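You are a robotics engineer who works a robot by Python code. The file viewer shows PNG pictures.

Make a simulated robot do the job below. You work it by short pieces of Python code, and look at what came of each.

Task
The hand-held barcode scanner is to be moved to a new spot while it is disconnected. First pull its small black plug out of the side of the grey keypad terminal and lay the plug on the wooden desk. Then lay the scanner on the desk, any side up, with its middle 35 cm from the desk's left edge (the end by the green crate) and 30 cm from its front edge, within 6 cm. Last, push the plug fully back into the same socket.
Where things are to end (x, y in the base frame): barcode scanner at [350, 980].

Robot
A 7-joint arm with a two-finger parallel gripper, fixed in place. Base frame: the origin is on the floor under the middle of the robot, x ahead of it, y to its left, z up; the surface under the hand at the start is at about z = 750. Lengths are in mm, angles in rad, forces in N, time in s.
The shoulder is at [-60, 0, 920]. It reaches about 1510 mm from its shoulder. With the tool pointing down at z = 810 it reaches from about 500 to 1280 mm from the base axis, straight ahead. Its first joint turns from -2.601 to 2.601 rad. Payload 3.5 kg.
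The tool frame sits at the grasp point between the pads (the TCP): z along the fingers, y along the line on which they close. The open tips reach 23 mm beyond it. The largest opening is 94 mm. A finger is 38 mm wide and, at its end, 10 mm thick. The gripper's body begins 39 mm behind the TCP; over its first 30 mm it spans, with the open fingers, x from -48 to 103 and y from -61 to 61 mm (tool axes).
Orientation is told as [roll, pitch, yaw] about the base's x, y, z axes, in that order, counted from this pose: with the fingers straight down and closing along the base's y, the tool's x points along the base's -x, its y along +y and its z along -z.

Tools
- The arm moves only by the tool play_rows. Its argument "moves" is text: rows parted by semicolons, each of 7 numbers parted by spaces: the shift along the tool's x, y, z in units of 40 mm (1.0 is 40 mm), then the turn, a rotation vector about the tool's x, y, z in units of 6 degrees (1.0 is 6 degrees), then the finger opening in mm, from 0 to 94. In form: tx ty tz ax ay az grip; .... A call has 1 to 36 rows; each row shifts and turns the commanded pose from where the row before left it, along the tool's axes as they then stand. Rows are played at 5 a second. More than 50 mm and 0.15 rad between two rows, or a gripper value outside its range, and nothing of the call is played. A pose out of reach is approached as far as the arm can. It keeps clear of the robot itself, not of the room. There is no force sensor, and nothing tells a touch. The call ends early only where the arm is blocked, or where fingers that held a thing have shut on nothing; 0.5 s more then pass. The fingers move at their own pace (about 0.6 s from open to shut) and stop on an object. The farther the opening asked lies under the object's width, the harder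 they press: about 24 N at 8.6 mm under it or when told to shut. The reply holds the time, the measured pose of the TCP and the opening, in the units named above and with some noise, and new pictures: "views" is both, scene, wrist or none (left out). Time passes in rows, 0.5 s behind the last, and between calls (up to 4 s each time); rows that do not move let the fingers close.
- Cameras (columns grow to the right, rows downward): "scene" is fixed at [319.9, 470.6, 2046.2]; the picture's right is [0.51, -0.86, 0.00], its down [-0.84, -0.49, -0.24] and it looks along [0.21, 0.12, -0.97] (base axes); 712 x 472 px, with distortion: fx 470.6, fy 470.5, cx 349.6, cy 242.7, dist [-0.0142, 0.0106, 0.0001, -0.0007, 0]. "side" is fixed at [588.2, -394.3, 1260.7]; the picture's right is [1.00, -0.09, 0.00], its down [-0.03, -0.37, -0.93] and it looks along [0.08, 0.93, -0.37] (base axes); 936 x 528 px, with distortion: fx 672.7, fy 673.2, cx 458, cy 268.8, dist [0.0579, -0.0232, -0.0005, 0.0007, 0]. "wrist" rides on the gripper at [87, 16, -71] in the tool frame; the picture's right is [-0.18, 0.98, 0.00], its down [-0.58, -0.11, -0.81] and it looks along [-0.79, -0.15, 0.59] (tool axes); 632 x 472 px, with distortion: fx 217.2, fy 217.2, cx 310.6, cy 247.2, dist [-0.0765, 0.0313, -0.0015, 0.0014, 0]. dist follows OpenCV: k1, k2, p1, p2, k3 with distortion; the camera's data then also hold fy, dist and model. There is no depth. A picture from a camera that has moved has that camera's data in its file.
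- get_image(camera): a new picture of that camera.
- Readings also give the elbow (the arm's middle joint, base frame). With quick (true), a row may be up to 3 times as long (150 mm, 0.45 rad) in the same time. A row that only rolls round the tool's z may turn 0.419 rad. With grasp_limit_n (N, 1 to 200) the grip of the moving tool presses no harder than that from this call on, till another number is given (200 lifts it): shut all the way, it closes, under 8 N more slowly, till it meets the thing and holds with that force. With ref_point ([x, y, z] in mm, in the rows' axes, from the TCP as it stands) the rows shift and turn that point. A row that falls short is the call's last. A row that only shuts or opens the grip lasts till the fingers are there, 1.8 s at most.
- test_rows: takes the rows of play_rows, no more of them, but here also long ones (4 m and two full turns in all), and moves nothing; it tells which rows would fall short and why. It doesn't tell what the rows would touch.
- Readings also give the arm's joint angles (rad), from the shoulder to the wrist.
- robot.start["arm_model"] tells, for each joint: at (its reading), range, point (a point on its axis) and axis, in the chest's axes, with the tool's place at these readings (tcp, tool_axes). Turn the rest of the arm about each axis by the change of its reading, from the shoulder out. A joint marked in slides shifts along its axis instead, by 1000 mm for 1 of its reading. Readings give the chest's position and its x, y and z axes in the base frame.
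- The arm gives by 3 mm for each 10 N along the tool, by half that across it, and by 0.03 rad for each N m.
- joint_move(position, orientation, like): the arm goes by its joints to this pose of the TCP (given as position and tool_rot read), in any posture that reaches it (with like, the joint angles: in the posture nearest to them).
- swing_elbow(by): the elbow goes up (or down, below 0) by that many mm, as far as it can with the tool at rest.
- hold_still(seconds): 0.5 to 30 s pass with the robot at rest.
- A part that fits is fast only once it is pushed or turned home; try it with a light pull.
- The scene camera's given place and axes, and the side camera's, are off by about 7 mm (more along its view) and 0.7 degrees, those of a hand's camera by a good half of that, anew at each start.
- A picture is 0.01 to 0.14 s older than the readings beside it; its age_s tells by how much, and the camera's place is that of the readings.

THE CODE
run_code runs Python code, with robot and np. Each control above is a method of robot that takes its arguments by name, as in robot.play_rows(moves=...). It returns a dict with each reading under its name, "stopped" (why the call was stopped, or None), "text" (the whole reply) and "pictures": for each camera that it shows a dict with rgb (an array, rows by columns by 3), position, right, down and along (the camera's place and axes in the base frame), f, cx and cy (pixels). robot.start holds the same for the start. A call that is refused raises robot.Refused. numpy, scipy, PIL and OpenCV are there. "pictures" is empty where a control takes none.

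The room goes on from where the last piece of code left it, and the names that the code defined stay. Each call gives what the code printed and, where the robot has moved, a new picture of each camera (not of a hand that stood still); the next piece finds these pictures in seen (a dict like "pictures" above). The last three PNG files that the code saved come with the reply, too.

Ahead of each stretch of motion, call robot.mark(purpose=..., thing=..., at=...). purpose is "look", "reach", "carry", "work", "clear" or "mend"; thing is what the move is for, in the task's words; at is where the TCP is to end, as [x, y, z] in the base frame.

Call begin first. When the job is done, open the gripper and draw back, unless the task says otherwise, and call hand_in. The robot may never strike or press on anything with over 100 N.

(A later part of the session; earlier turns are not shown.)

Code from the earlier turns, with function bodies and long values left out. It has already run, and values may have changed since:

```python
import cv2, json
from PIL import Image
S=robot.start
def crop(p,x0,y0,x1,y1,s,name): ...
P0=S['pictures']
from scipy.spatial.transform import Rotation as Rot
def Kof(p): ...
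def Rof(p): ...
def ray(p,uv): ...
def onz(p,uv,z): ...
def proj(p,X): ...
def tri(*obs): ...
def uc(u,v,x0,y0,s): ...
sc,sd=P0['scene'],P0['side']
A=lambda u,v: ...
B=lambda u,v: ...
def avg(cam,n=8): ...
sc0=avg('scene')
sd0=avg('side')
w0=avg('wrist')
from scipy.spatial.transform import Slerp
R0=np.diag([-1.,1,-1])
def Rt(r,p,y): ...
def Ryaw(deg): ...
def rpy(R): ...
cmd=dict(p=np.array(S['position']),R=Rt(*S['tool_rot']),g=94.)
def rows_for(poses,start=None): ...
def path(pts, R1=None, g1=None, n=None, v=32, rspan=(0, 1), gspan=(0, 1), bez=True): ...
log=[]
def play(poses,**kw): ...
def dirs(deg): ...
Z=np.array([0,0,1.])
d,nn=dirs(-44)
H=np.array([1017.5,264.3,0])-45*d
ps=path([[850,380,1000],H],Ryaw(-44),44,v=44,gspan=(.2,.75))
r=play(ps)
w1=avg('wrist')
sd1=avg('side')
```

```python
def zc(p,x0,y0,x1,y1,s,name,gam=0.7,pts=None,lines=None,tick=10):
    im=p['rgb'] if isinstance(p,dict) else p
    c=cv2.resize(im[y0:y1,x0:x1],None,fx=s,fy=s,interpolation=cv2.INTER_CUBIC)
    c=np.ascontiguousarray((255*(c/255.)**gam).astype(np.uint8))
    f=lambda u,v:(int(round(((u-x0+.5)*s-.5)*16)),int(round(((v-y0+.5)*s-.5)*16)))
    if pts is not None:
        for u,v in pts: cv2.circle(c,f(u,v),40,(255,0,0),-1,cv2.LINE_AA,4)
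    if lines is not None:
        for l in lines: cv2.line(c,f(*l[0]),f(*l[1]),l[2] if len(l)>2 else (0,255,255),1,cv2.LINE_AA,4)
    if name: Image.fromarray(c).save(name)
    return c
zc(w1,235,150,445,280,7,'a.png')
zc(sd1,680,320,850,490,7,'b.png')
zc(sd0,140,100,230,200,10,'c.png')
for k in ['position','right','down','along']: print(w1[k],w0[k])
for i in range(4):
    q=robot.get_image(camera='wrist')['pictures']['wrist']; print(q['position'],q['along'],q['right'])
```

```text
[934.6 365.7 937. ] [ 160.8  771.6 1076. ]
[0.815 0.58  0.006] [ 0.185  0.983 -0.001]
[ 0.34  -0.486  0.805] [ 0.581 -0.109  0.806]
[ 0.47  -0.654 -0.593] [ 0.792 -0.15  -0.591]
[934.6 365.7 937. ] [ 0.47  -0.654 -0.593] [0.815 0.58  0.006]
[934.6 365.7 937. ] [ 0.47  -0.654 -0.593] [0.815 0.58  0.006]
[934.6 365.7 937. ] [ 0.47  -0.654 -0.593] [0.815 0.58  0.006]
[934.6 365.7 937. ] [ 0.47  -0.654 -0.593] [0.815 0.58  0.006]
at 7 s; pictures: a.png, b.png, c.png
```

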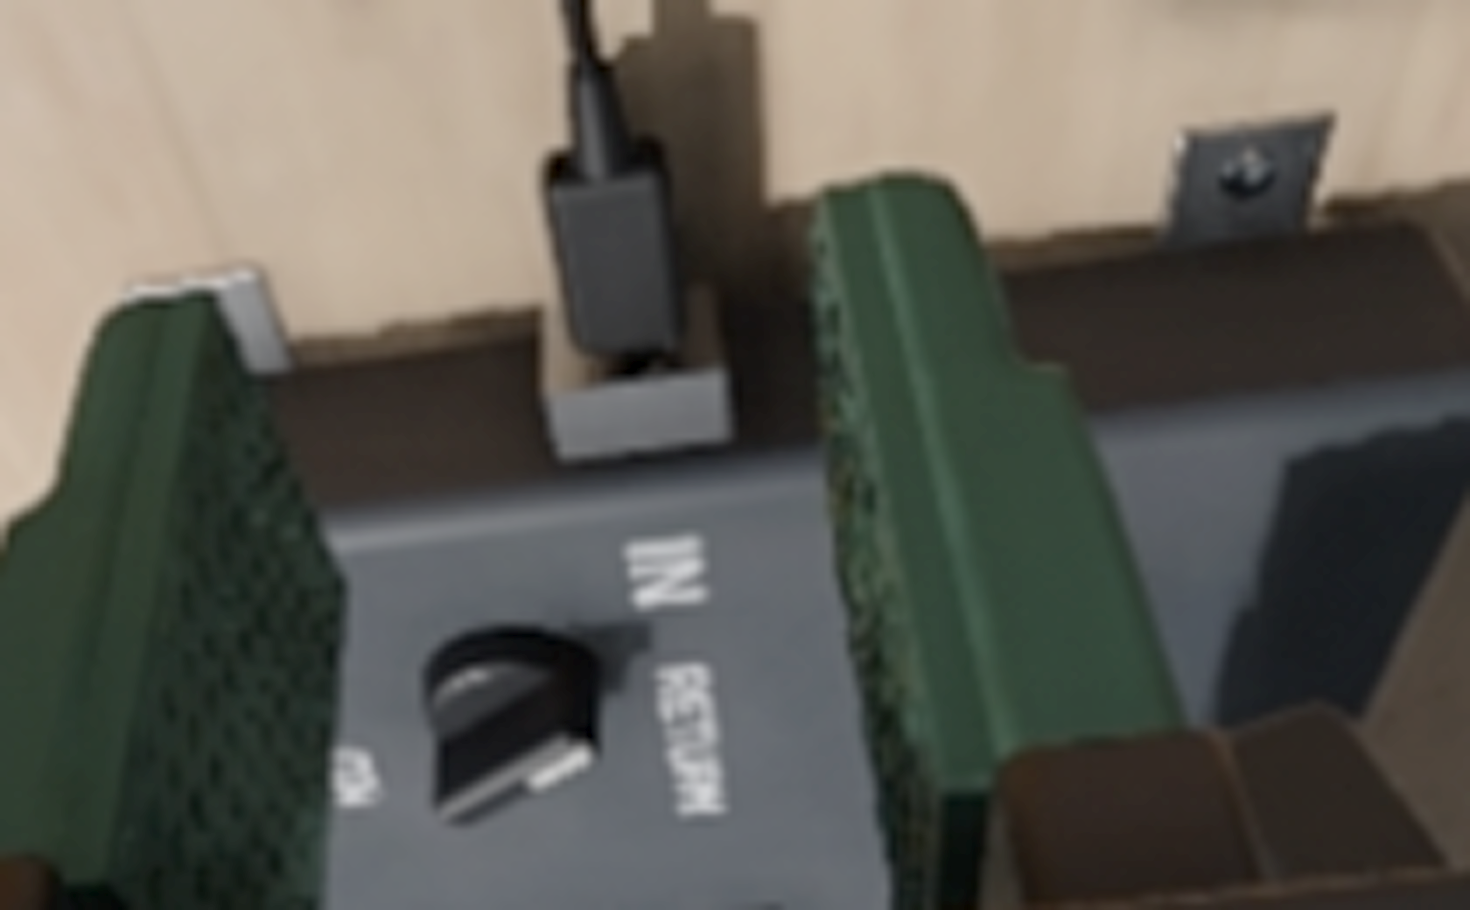

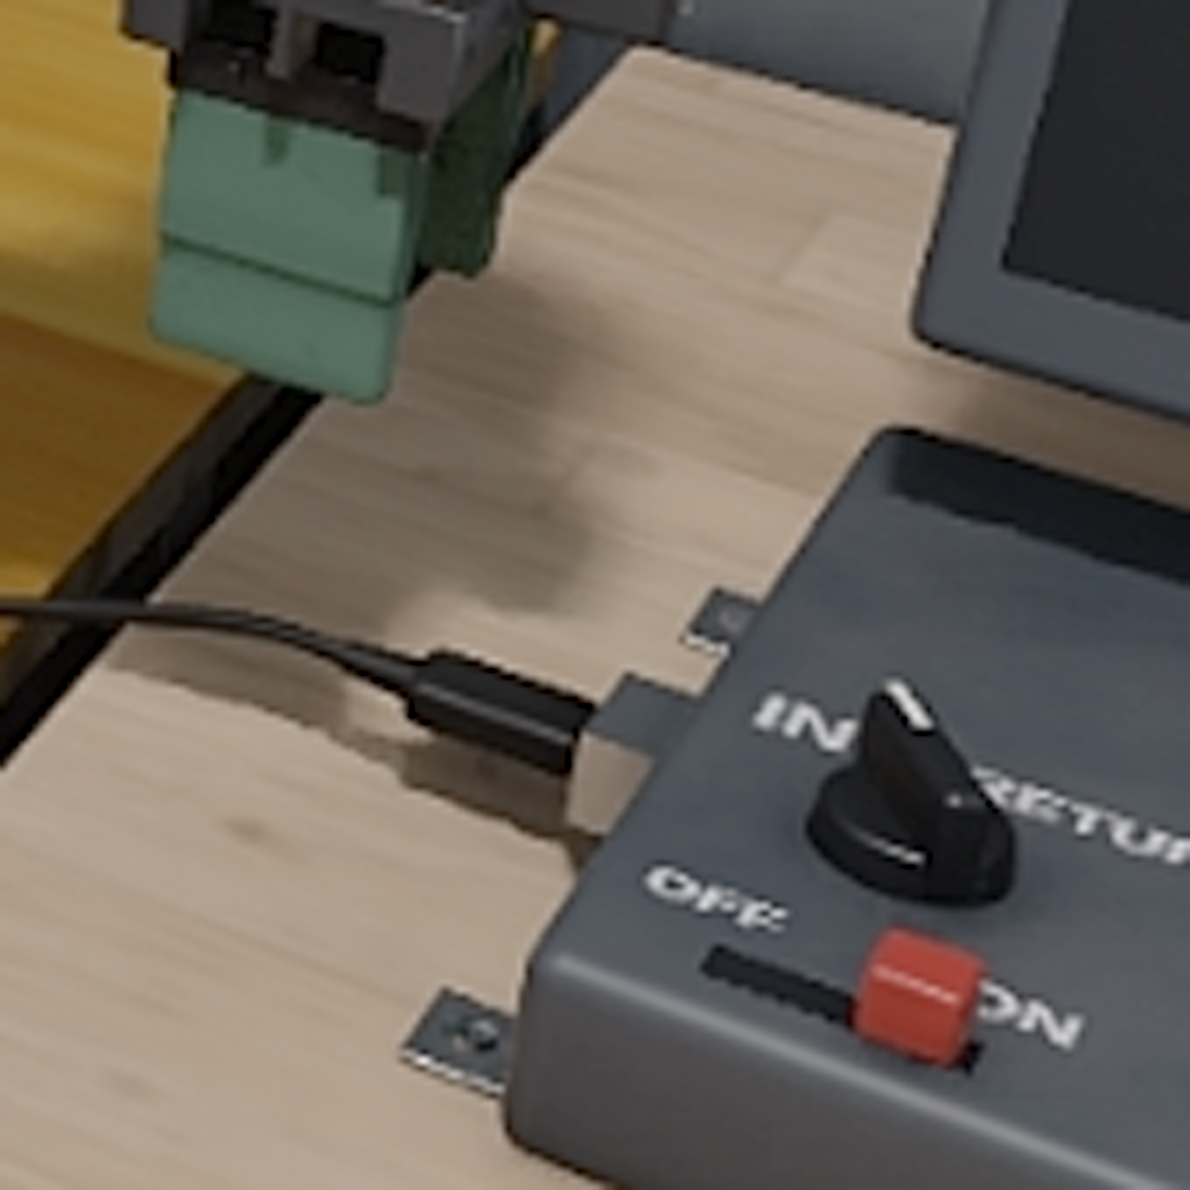

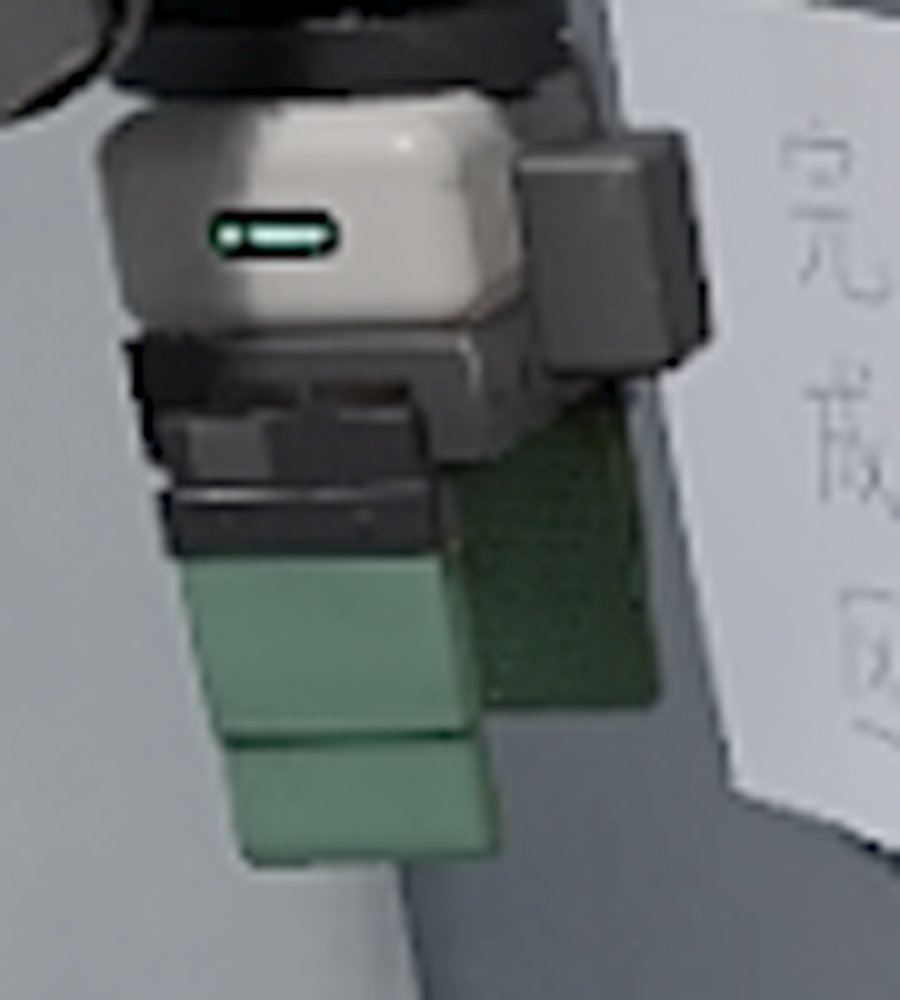

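```python
from scipy.optimize import least_squares
def pose_of(r): return np.array(r['position'],float),Rt(*r['tool_rot']),r['finger_gap']
poses={0:pose_of(S),1:pose_of(log[0][1])}
# nominal mount
ms=[]
for k,w in [(0,w0),(1,w1)]:
    p,R,g=poses[k]; ms.append((R.T@(w['position']-p),R.T@Rof(w))); print(ms[-1])
mt=np.mean([m[0] for m in ms],0); mR=Rot.from_matrix([m[1] for m in ms]).mean().as_matrix()
W0=lambda u,v:uc(u,v,150,140,4); W1=lambda u,v:uc(u,v,235,150,7); W1b=lambda u,v:uc(u,v,150,60,4)
D0=lambda u,v:uc(u,v,140,100,10); D1=lambda u,v:uc(u,v,680,320,7); A4=lambda u,v:uc(u,v,400,60,4); B4=lambda u,v:uc(u,v,640,220,4)
# tool points: name:(x,side,yoff,z)
TP={'Lin':(18.5,-1,0,22.5),'Lif':(-18.5,-1,0,22.5),'Rin':(18.5,1,0,22.5),'Rif':(-18.5,1,0,22.5),'Lon':(19,-1,9,23),'Lof':(-19,-1,9,23)}
TO=[('Lin','w',0,W0(290,234),1),('Lin','w',1,W1(213,293),1),('Lif','w',0,W0(394,390),1),('Lif','w',1,W1(346,580),1),('Rin','w',0,W0(1012,116),1),('Rin','w',1,W1(820,190),1),('Rif','w',0,W0(979,315),1.5),
 ('Rif','sd',0,D0(660,704),.6),('Rif','sd',1,D1(478,278),.8),('Lon','sd',0,D0(243,866),.6),('Lon','sd',1,D1(148,336),.6),('Lof','sd',0,D0(490,860),.6),('Lof','sd',1,D1(380,408),.6)]
WO={'skL':[(1,W1(547,394)),('sd',D1(581,730))],'skR':[(1,W1(724,367)),('sd',D1(628,673))],
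 't2a':[(1,W1(1181,134)),('sd',D1(683,632))],'t2b':[(1,W1(1335,113)),('sd',D1(718,587))],
 's2':[(1,W1(1246,170)),('sd',D1(738,620)),('sc',A(349,207))],'s1':[('sd',D1(476,1035)),('sc',A(497,588))],
 't1b':[(1,W1(252,267)),('sd',D1(446,987))],
 'k1':[(1,W1b(541,346)),('sd',D1(245,828)),('sc',A(328,530))],'k2':[(1,W1b(236,440)),('sd',D1(130,1083)),('sc',A(428,732))],
 'knob':[(1,W1(560,766)),('sd',D1(908,704)),('sc',A(627,383))],
 'IN':[(1,W1(667,572)),('sd',D1(805,724)),('sc',A(541,366))],
 'cFL':[(1,(73,139.5)),('sc',A4(512,806)),('sd',(616,504))],'cBL':[('sc',A4(272,130)),('sd',B4(525,426))],
 'dFL':[('sc',(82.5,397)),('sd',(59.5,262))],'dBL':[('sc',(59.5,187.5)),('sd',(293,199))],'dBR':[('sc',A4(255,135)),('sd',B4(478,413))],
 'dk1':[('sc',A4(141,270)),('sd',B4(113,406))],
 'monTL':[('sc',(559,106)),('sd',(843,243))]}
same_z=[['dFL','dBL','dBR','dk1'],['cFL','cBL','k1','k2'],['t2a','t2b','t1b'],['s1','s2'],['skL','skR']]
def adj(p,x):
    q=dict(p); R=Rot.from_rotvec(x[3:]).as_matrix()@Rof(p); q.update(position=np.array(p['position'])+x[:3],right=R[:,0],down=R[:,1],along=R[:,2]); return q
def wcam(p,R,xm,rgb=None):
    Rc=R@Rot.from_rotvec(xm[3:]).as_matrix()@mR; q=dict(w0); q.update(position=p+R@(mt+xm[:3]),right=Rc[:,0],down=Rc[:,1],along=Rc[:,2],rgb=rgb); return q
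def BA(verbose=True):
    names=list(WO); ks=list(poses)
    def un(x):
        cams={'sc':adj(sc0,x[:6]),'sd':adj(sd0,x[6:12])}; ps={}
        for i,k in enumerate(ks):
            e=x[18+6*i:24+6*i]; p,R,g=poses[k]; ps[k]=(p+e[:3],Rot.from_rotvec(e[3:]).as_matrix()@R,g); cams[k]=wcam(ps[k][0],ps[k][1],x[12:18])
        X=dict(zip(names,x[18+6*len(ks):].reshape(-1,3))); return cams,ps,X
    def res(x,lab=False):
        cams,ps,X=un(x); o=[];L=[]
        for n,c,k,uv,s in TO:
            a=TP[n]; p,R,g=ps[k]; P=p+R@np.array([a[0],a[1]*(g/2+a[2]),a[3]]); o.append((proj(cams[k if c=='w' else c],P)[0]-uv)/s);L.append((n,c,k))
        for n in names:
            for c,uv in WO[n]: o.append((proj(cams[c],X[n])[0]-uv)/.5);L.append((n,c))
        if lab: return list(zip(L,o))
        for gp in same_z:
            z=np.array([X[n][2] for n in gp]); o.append((z-z.mean())/.4)
        o+= [x[:6]/([6]*3+[.009]*3),x[6:12]/([6]*3+[.009]*3),x[12:18]/([3]*3+[.005]*3)]
        for i in range(len(ks)): o.append(x[18+6*i:24+6*i]/([.5]*3+[.002]*3))
        return np.concatenate(o)
    x0=np.zeros(18+6*len(ks)+3*len(names)); cams,_,_=un(x0)
    x0[18+6*len(ks):]=np.concatenate([tri(*[(cams[c],uv) for c,uv in WO[n]])[0] for n in names])
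    s=least_squares(res,x0,x_scale='jac',loss='soft_l1',f_scale=2)
    print('cost',s.cost,'\n',s.x[:18+6*len(ks)].reshape(-1,6))
    for l,e in res(s.x,True):
        if np.abs(e).max()>1.5: print(l,e)
    return (s.x,)+un(s.x)
xb,cams,pss,X=BA()
for n in X: print(n,X[n],'  d,n:',round(X[n]@d,1),round(X[n]@nn,1))
ang=lambda v:np.degrees(np.arctan2(v[1],v[0]))
print(ang(X['s2']-X['s1'])-90,ang(X['t2b']-X['t1b'])-90,ang(X['cBL']-X['cFL'])-90,ang(X['dBR']-X['dBL']))
```

```text
(array([ 85.215,  14.572, -71.429]), array([[-0.184, -0.581, -0.793],
       [ 0.983, -0.11 , -0.148],
       [-0.001, -0.806,  0.592]]))
(array([ 85.975,  15.688, -70.892]), array([[-0.186, -0.582, -0.792],
       [ 0.983, -0.11 , -0.151],
       [ 0.001, -0.806,  0.592]]))
cost 30.23420270963463 
 [[  2.576  -5.183 -11.751  -0.003  -0.003   0.008]
 [  9.385  -1.315  -0.816  -0.005   0.011  -0.004]
 [  0.545   0.029   2.487   0.     -0.001   0.003]
 [ -0.027   0.019   0.155  -0.     -0.     -0.   ]
 [ -0.042   0.023  -0.09    0.      0.     -0.001]]
('Lin', 'w', 1) [ 0.432 -1.689]
('Lif', 'w', 1) [1.055 1.565]
('Rin', 'w', 1) [-1.863 -0.409]
('cFL', 'sc') [ 1.506 -3.932]
('cBL', 'sc') [ 2.321 -0.489]
skL [1018.376  251.653  781.806]   d,n: 557.7 888.4
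skR [1035.404  268.338  781.417]   d,n: 558.4 912.3
t2a [1078.185  319.196  752.313]   d,n: 553.8 978.6
t2b [1092.977  333.737  752.144]   d,n: 554.4 999.3
s2 [1089.85  321.22  753.41]   d,n: 560.8 988.1
s1 [983.289 211.065 753.515]   d,n: 560.7 834.9
t1b [984.626 224.678 752.207]   d,n: 552.2 845.6
k1 [973.893 271.903 750.096]   d,n: 511.7 872.1
k2 [924.351 208.592 749.959]   d,n: 520.0 792.2
knob [1047.293  214.285  811.086]   d,n: 604.5 881.7
IN [1048.783  239.27   790.037]   d,n: 588.2 900.7
cFL [817.06  171.018 749.603]   d,n: 468.9 690.6
cBL [1198.699  555.646  749.673]   d,n: 476.3 1232.4
dFL [-111.517 1008.812  749.617]   d,n: -781.0 648.2
dBL [ 310.527 1431.568  749.779]   d,n: -771.1 1245.5
dBR [1185.68   567.556  749.745]   d,n: 458.6 1231.9
dk1 [1039.911  589.246  749.814]   d,n: 338.7 1146.3
monTL [1124.661  326.831  978.775]   d,n: 582.0 1016.4
-44.04995738632317 -44.8136714495572 -44.77655527194661 -44.63294553549115
at 7 s; pictures: none, as the robot has not moved
```

```python
cw,cs=cams[1],cams['sd']
d,nn=dirs(-44.6)
dn=lambda P:np.array([P@d,P@nn,P[2]])
W=lambda a,b,c:a*d+b*nn+c*Z
for n,a,b in [('rl',(551,187),(413,690)),('rr',(664,172),(443,651)),('fl',(576,354),(575,745)),('fr',(680,342),(600,700)),('relief end',(590,62),(338,651))]:
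    P,e=tri((cw,W1(*a)),(cs,D1(*b))); print(n,P,dn(P),e)
for n in ['skL','skR','s1','s2']: print(n,dn(X[n]))
def rect(cam,rgb,z,d0,d1,n0,n1,s,name,gam=.7,grid=20):
    # columns: +n, rows: +d
    N,Dd=np.meshgrid(np.arange(n0,n1,1/s),np.arange(d0,d1,1/s))
    P=Dd[...,None]*d+N[...,None]*nn+z*Z
    uv=proj(cam,P.reshape(-1,3)).reshape(*N.shape,2).astype(np.float32)
    c=cv2.remap(rgb,uv[...,0],uv[...,1],cv2.INTER_CUBIC); c=(255*(c/255.)**gam).astype(np.uint8)
    o=c.copy()
    if grid:
        for a in range(int(np.ceil(d0/grid))*grid,d1,grid):
            cv2.line(o,(0,int((a-d0)*s)),(o.shape[1],int((a-d0)*s)),(0,255,255),1); cv2.putText(o,str(a),(2,int((a-d0)*s)-2),0,.45,(255,0,0),1)
        for a in range(int(np.ceil(n0/grid))*grid,n1,grid):
            cv2.line(o,(int((a-n0)*s),0),(int((a-n0)*s),o.shape[0]),(0,255,255),1); cv2.putText(o,str(a),(int((a-n0)*s)+2,12),0,.45,(255,0,0),1)
        o=cv2.addWeighted(o,.5,c,.5,0)
    if name: Image.fromarray(o).save(name)
    return c
rect(cw,w1['rgb'],750,440,620,780,1040,5,'a.png')
rect(cams['sc'],sc0['rgb'],790,540,860,780,1060,4,'b.png')
rect(cw,w1['rgb'],776,500,600,850,940,10,'c.png',grid=10)
# terminal edges
for nm,cam,a,b,z in [('side bottom w',cw,W1(255,376),W1(1415,222),750),('front bottom sd',cs,B4(455,1055),B4(880,1232),750),('front bottom sc',cams['sc'],A4(600,599),A4(950,511),750)]:
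    print(nm,ang(onz(cam,b,z)-onz(cam,a,z)))
```

```text
rl [1001.956  274.957  775.381] [520.357 899.303 775.381] [0.5, 0.5]
rr [1011.954  284.837  776.012] [520.539 913.358 776.012] [0.3, 0.3]
fl [1020.313  255.586  776.263] [547.029 898.4   776.263] [0.3, 0.3]
fr [1029.998  266.051  777.466] [546.577 912.651 777.466] [0.2, 0.2]
relief end [996.349 290.36  773.423] [505.549 906.333 773.423] [0.6, 0.6]
skL [548.412 894.239 781.806]
skR [548.82  918.076 781.417]
s1 [551.928 840.703 753.515]
s2 [550.457 993.958 753.41 ]
side bottom w 45.057676195016114
front bottom sd -45.40822441530332
front bottom sc -44.742345480627705
at 7 s; pictures: a.png, b.png, c.png
```

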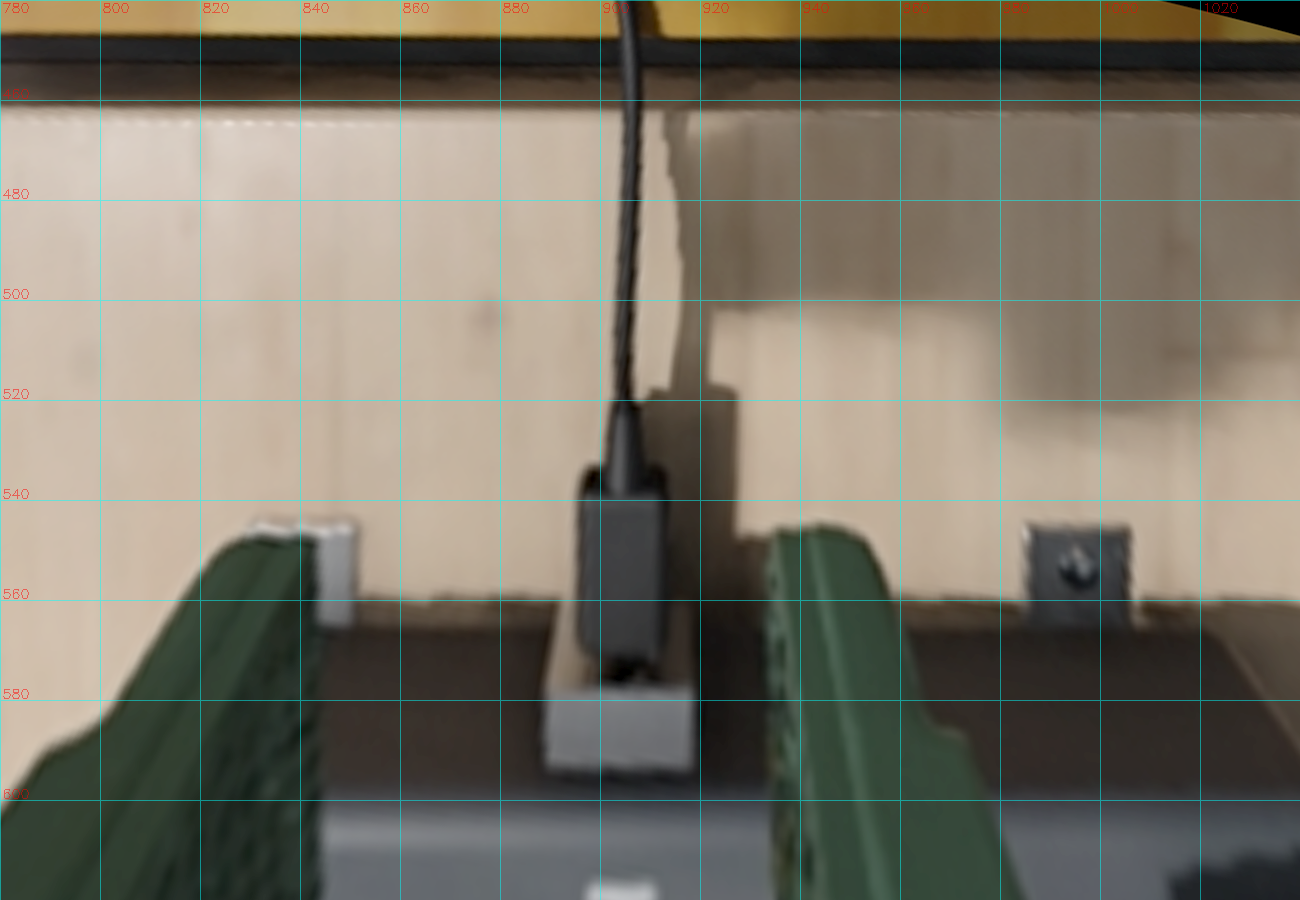

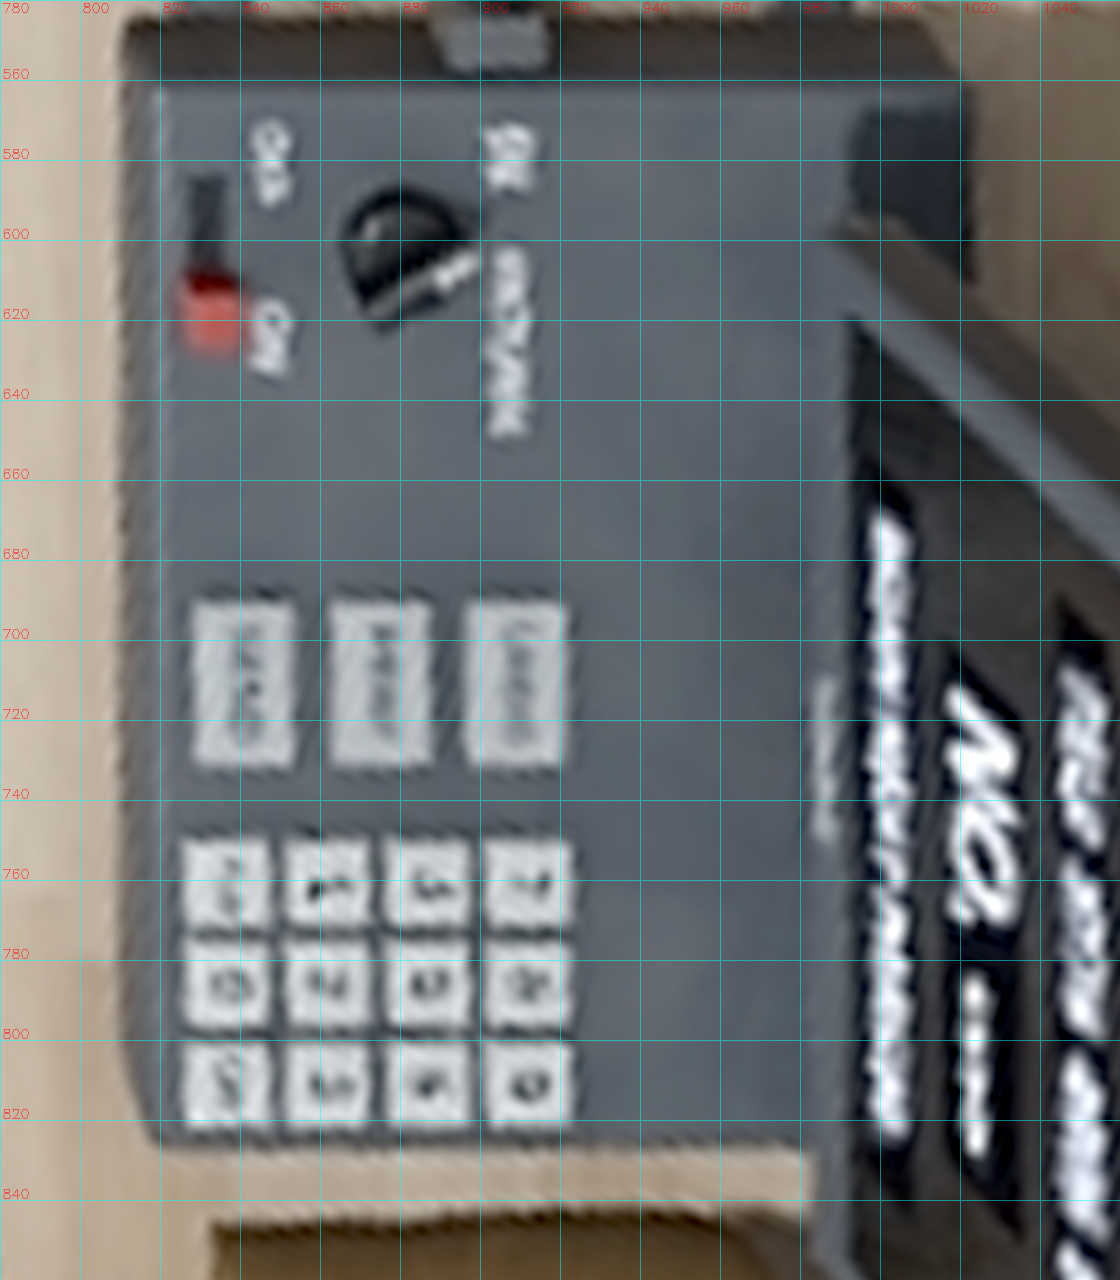

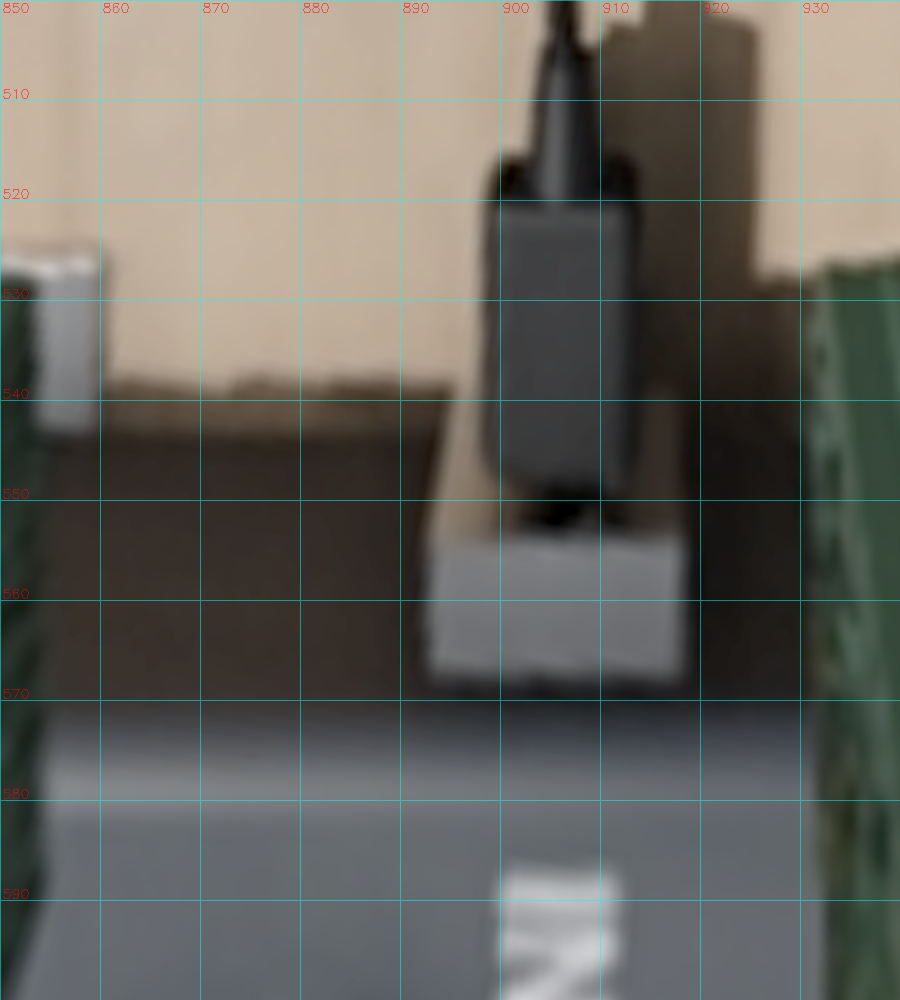

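```python
YAW=-44.8
G=W(524,906,791.5)
robot.mark(purpose='reach',thing='small black plug',at=list(G))
ps=path([W(524,906,835),W(524,906,798)],Ryaw(YAW),32,n=7,rspan=(0,.7),gspan=(0,.3))
ps=[(a,b,32.) for a,b,c in ps]
r=play(ps)
w2=avg('wrist');sd2=avg('side');poses[2]=pose_of(r)
zc(w2,235,130,405,290,7,'a.png')
zc(sd2,680,340,850,490,7,'b.png')
zc(w2,0,0,632,330,2,'c.png')
```

```text
cmd [1009.252  277.167  798.   ] [ 0.     0.    -0.782] 32.0 | got [1011.5, 277.8, 799.8] [0.003, -0.001, -0.784] 31.9 t 8.2 stopped None
at 8 s; pictures: scene, wrist, side, a.png, b.png, c.png
```

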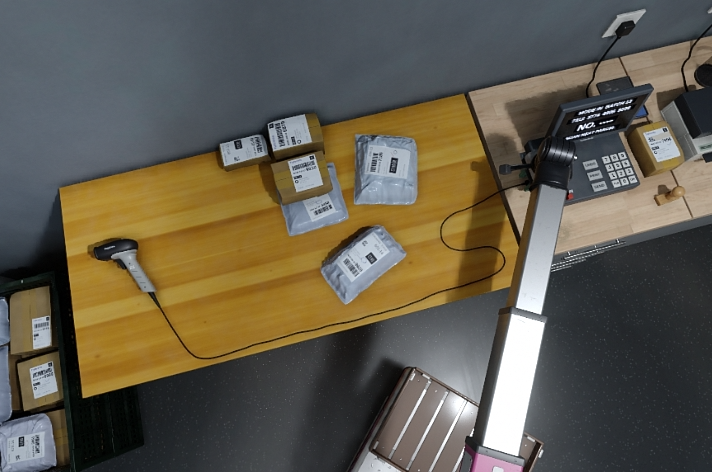

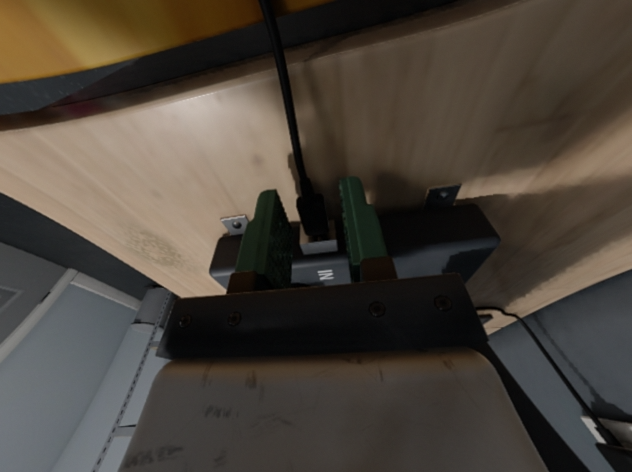

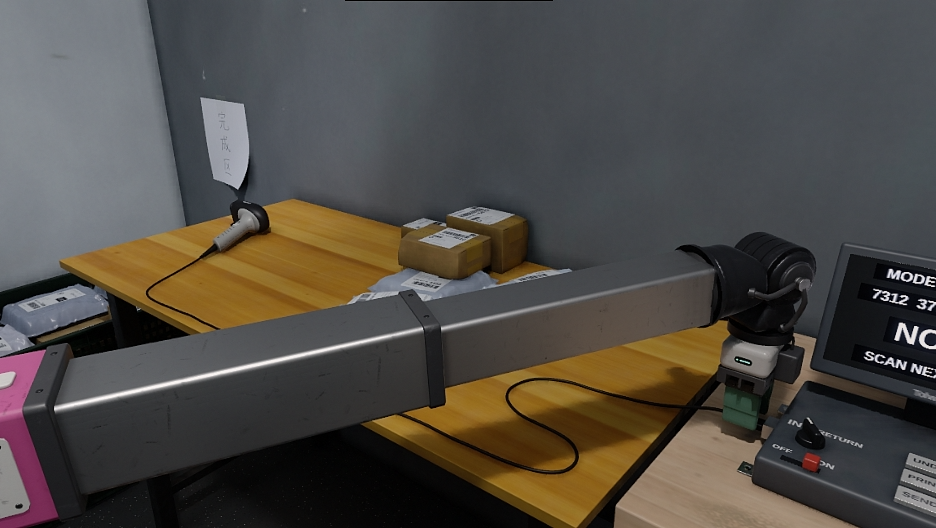

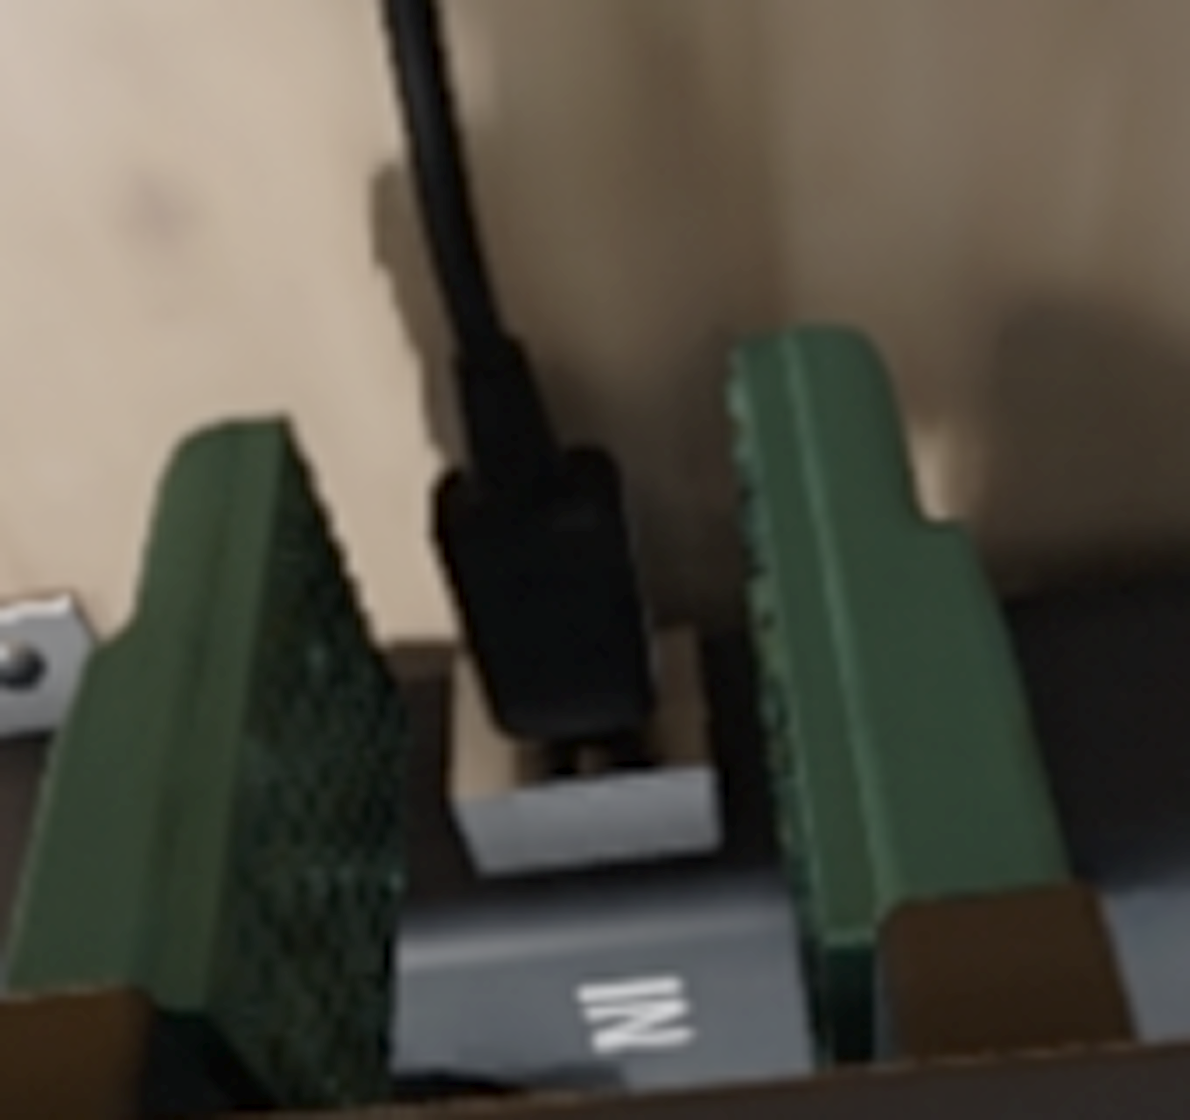

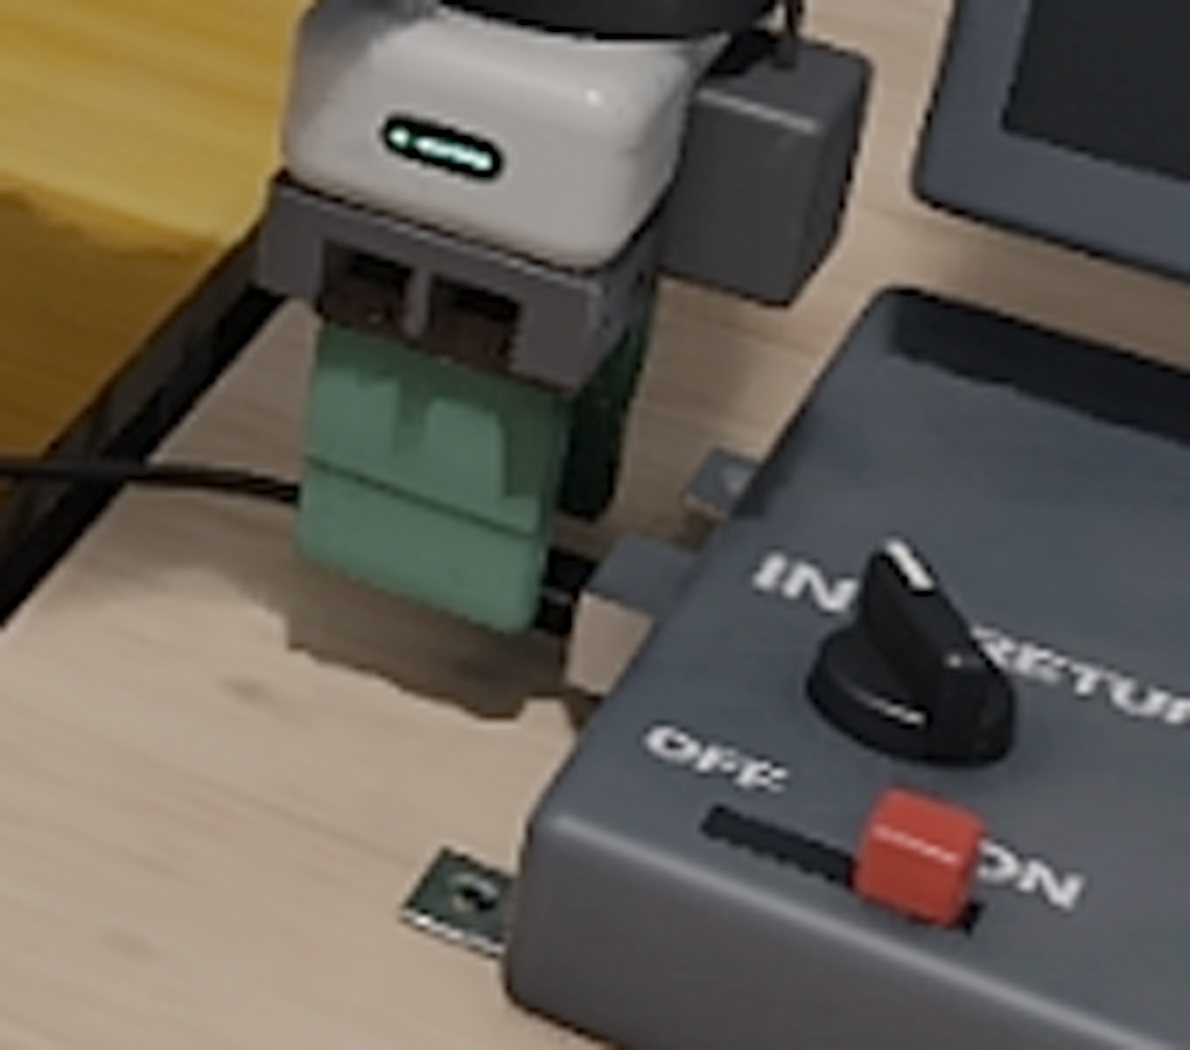

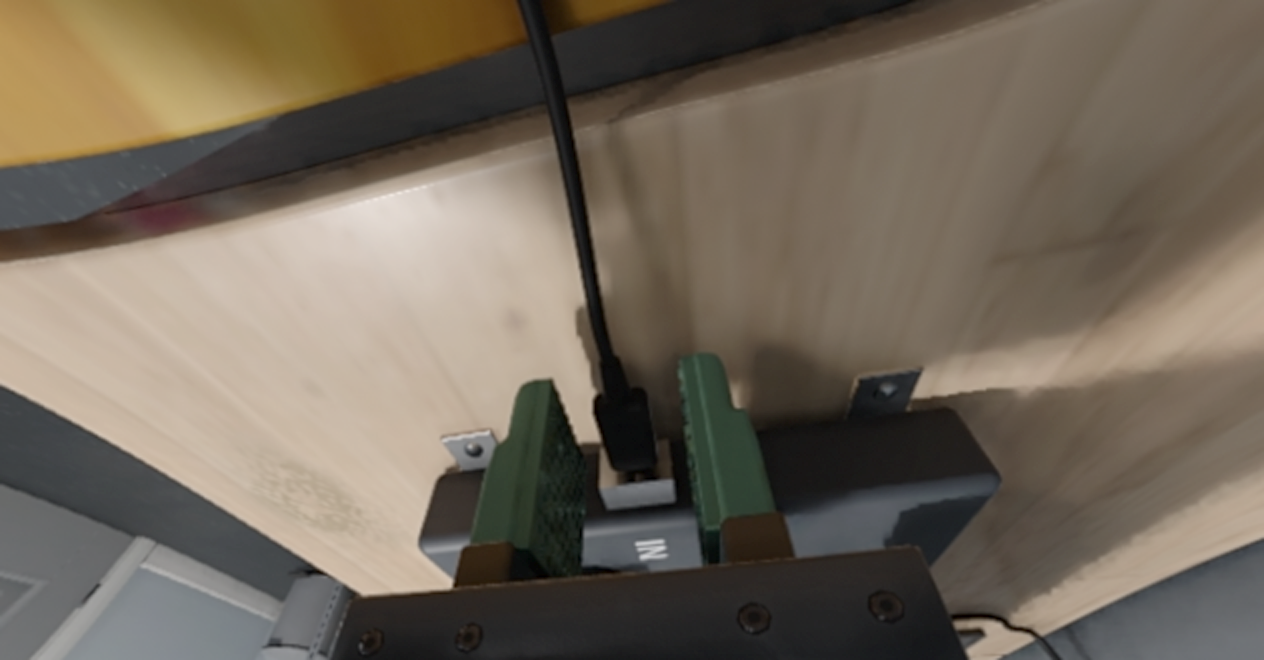

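```python
W2=lambda u,v:uc(u,v,235,130,7); W2c=lambda u,v:uc(u,v,0,0,2); D2=lambda u,v:uc(u,v,680,340,7)
TO+=[('Lin','w',2,W2(288,415),1),('Lif','w',2,W2(409,710),1),('Rin','w',2,W2(730,340),1),('Rif','sd',2,D2(603,523),.8),('Lon','sd',2,D2(292,555),.6),('Lof','sd',2,D2(522,640),.6)]
for n,uv in [('skL',W2(452,798)),('skR',W2(716,765)),('IN',W2(636,1016)),('k1',W2(156,214)),('t1b',W2(72,598)),('s1',W2(16,664)),('s2',W2c(886,390)),('t2a',W2c(857,376)),('t2b',W2c(922,368)),('k2',W2c(311,387))]:
    WO[n].append((2,uv))
WO['skLb']=[(1,W1(560,462)),(2,W2(481,875))]; WO['skRb']=[(1,W1(732,440)),(2,W2(721,847))]
same_z[-1]+=['skLb','skRb']
WO['cFL']=[o for o in WO['cFL'] if o[0]!='sc']
xb,cams,pss,X=BA()
for n in ['skL','skR','skLb','skRb','s1','s2','k1','dFL','dBR']: print(n,dn(X[n]))
print('tcp',dn(pss[2][0]),rpy(pss[2][1]),dn(poses[2][0]))
def boxlines(cam,o,R,lo,hi,col=(0,255,255)):
    import itertools
    C=np.array(list(itertools.product(*zip(lo,hi)))); uv=proj(cam,o+C@R.T)
    return [(uv[i],uv[j],col) for i in range(8) for j in range(i) if bin(i^j).count('1')==1]
Rw=np.array([d,nn,Z]).T
for k,im,box,s,nm in [(2,w2,(270,160,360,270),10,'a.png'),(1,w1,(295,150,350,225),14,'b.png'),('sd',sd1,(715,400,795,450),14,'c.png')]:
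    zc(im,*box,s,nm,gam=.5,lines=boxlines(cams[k],W(548,906,772),Rw,(-28,-8,-4),(0,8,4)))
```

```text
cost 34.39411003410112 
 [[-0.256 -3.508 -9.237 -0.004 -0.003  0.008]
 [12.208 -1.483 -1.261 -0.005  0.012 -0.002]
 [ 0.862 -0.274  2.508 -0.001 -0.003  0.   ]
 [ 0.027  0.04   0.173  0.    -0.    -0.   ]
 [ 0.356 -0.263 -0.144 -0.001  0.001 -0.   ]
 [-0.462  0.255  0.031  0.001 -0.     0.   ]]
('Lin', 'w', 1) [ 0.557 -1.715]
('Rin', 'w', 1) [-1.788 -0.28 ]
('Lif', 'w', 2) [0.861 1.782]
('k1', 'sd') [1.851 0.464]
('cBL', 'sc') [ 2.449 -0.182]
skL [548.9   894.306 782.111]
skR [549.294 918.786 781.662]
skLb [562.522 894.021 781.861]
skRb [562.479 918.369 781.851]
s1 [552.102 841.788 753.167]
s2 [550.827 994.551 753.348]
k1 [503.408 877.842 750.509]
dFL [-790.453  639.857  749.257]
dBR [ 445.396 1237.603  749.41 ]
tcp [524.648 907.886 799.831] [ 0.004 -0.001 -0.784] [525.156 908.029 799.8  ]
at 8 s; pictures: a.png, b.png, c.png
```

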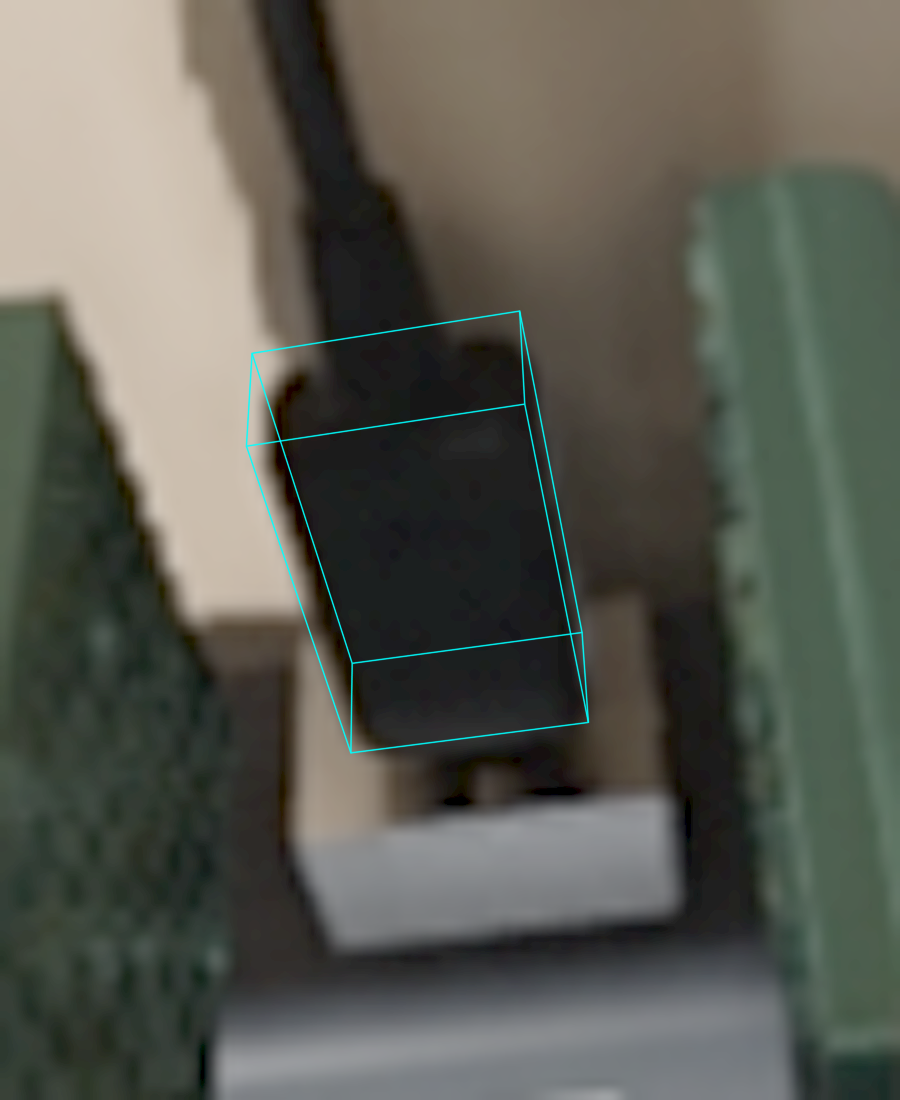

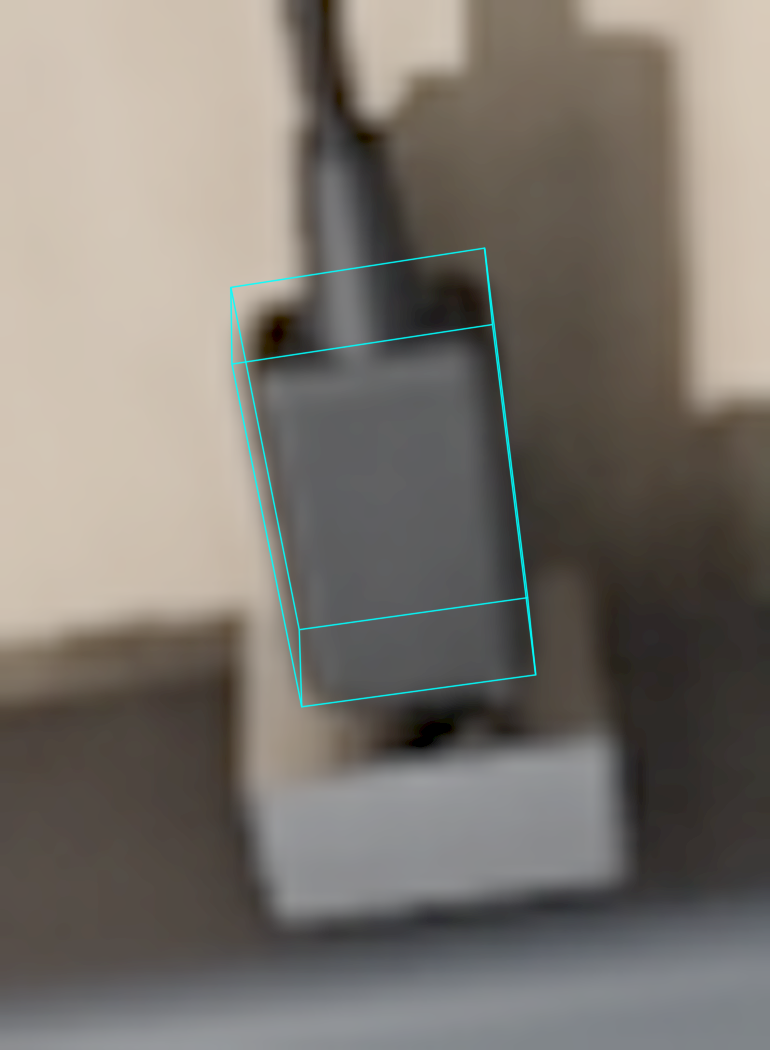

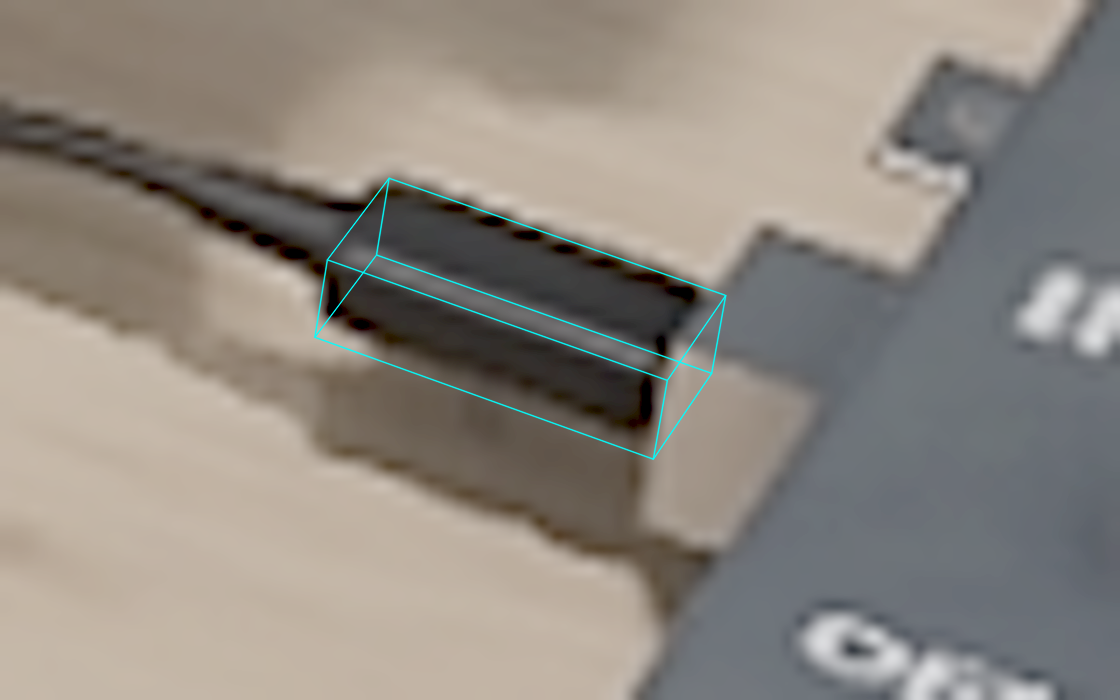

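```python
ps=path([cmd['p']+W(-.3,-1.2,-8.2)],n=2)
ps=[(a,b,26.) for a,b,c in ps]
ps+=[(ps[-1][0],ps[-1][1],0.)]
r=play(ps)
w3=avg('wrist');sd3=avg('side');p3=pose_of(r);print(dn(p3[0]),dn(cmd['p']),r['joint angles'])
zc(w3,235,130,405,290,7,'a.png',gam=.5)
zc(sd3,680,340,850,490,7,'b.png')
zc(w3,0,0,632,330,2,'c.png')
```

```text
cmd [1008.196  276.524  789.8  ] [ 0.     0.    -0.782] 0.0 | got [1009.4, 279.3, 791.2] [0.003, -0.001, -0.784] 16.1 t 9.3 stopped None
[522.608 907.622 791.2  ] [523.7 904.8 789.8] [-0.253, 1.611, 0.281, 0.284, 0.002, -1.607, 1.037]
at 9 s; pictures: scene, wrist, side, a.png, b.png, c.png
```

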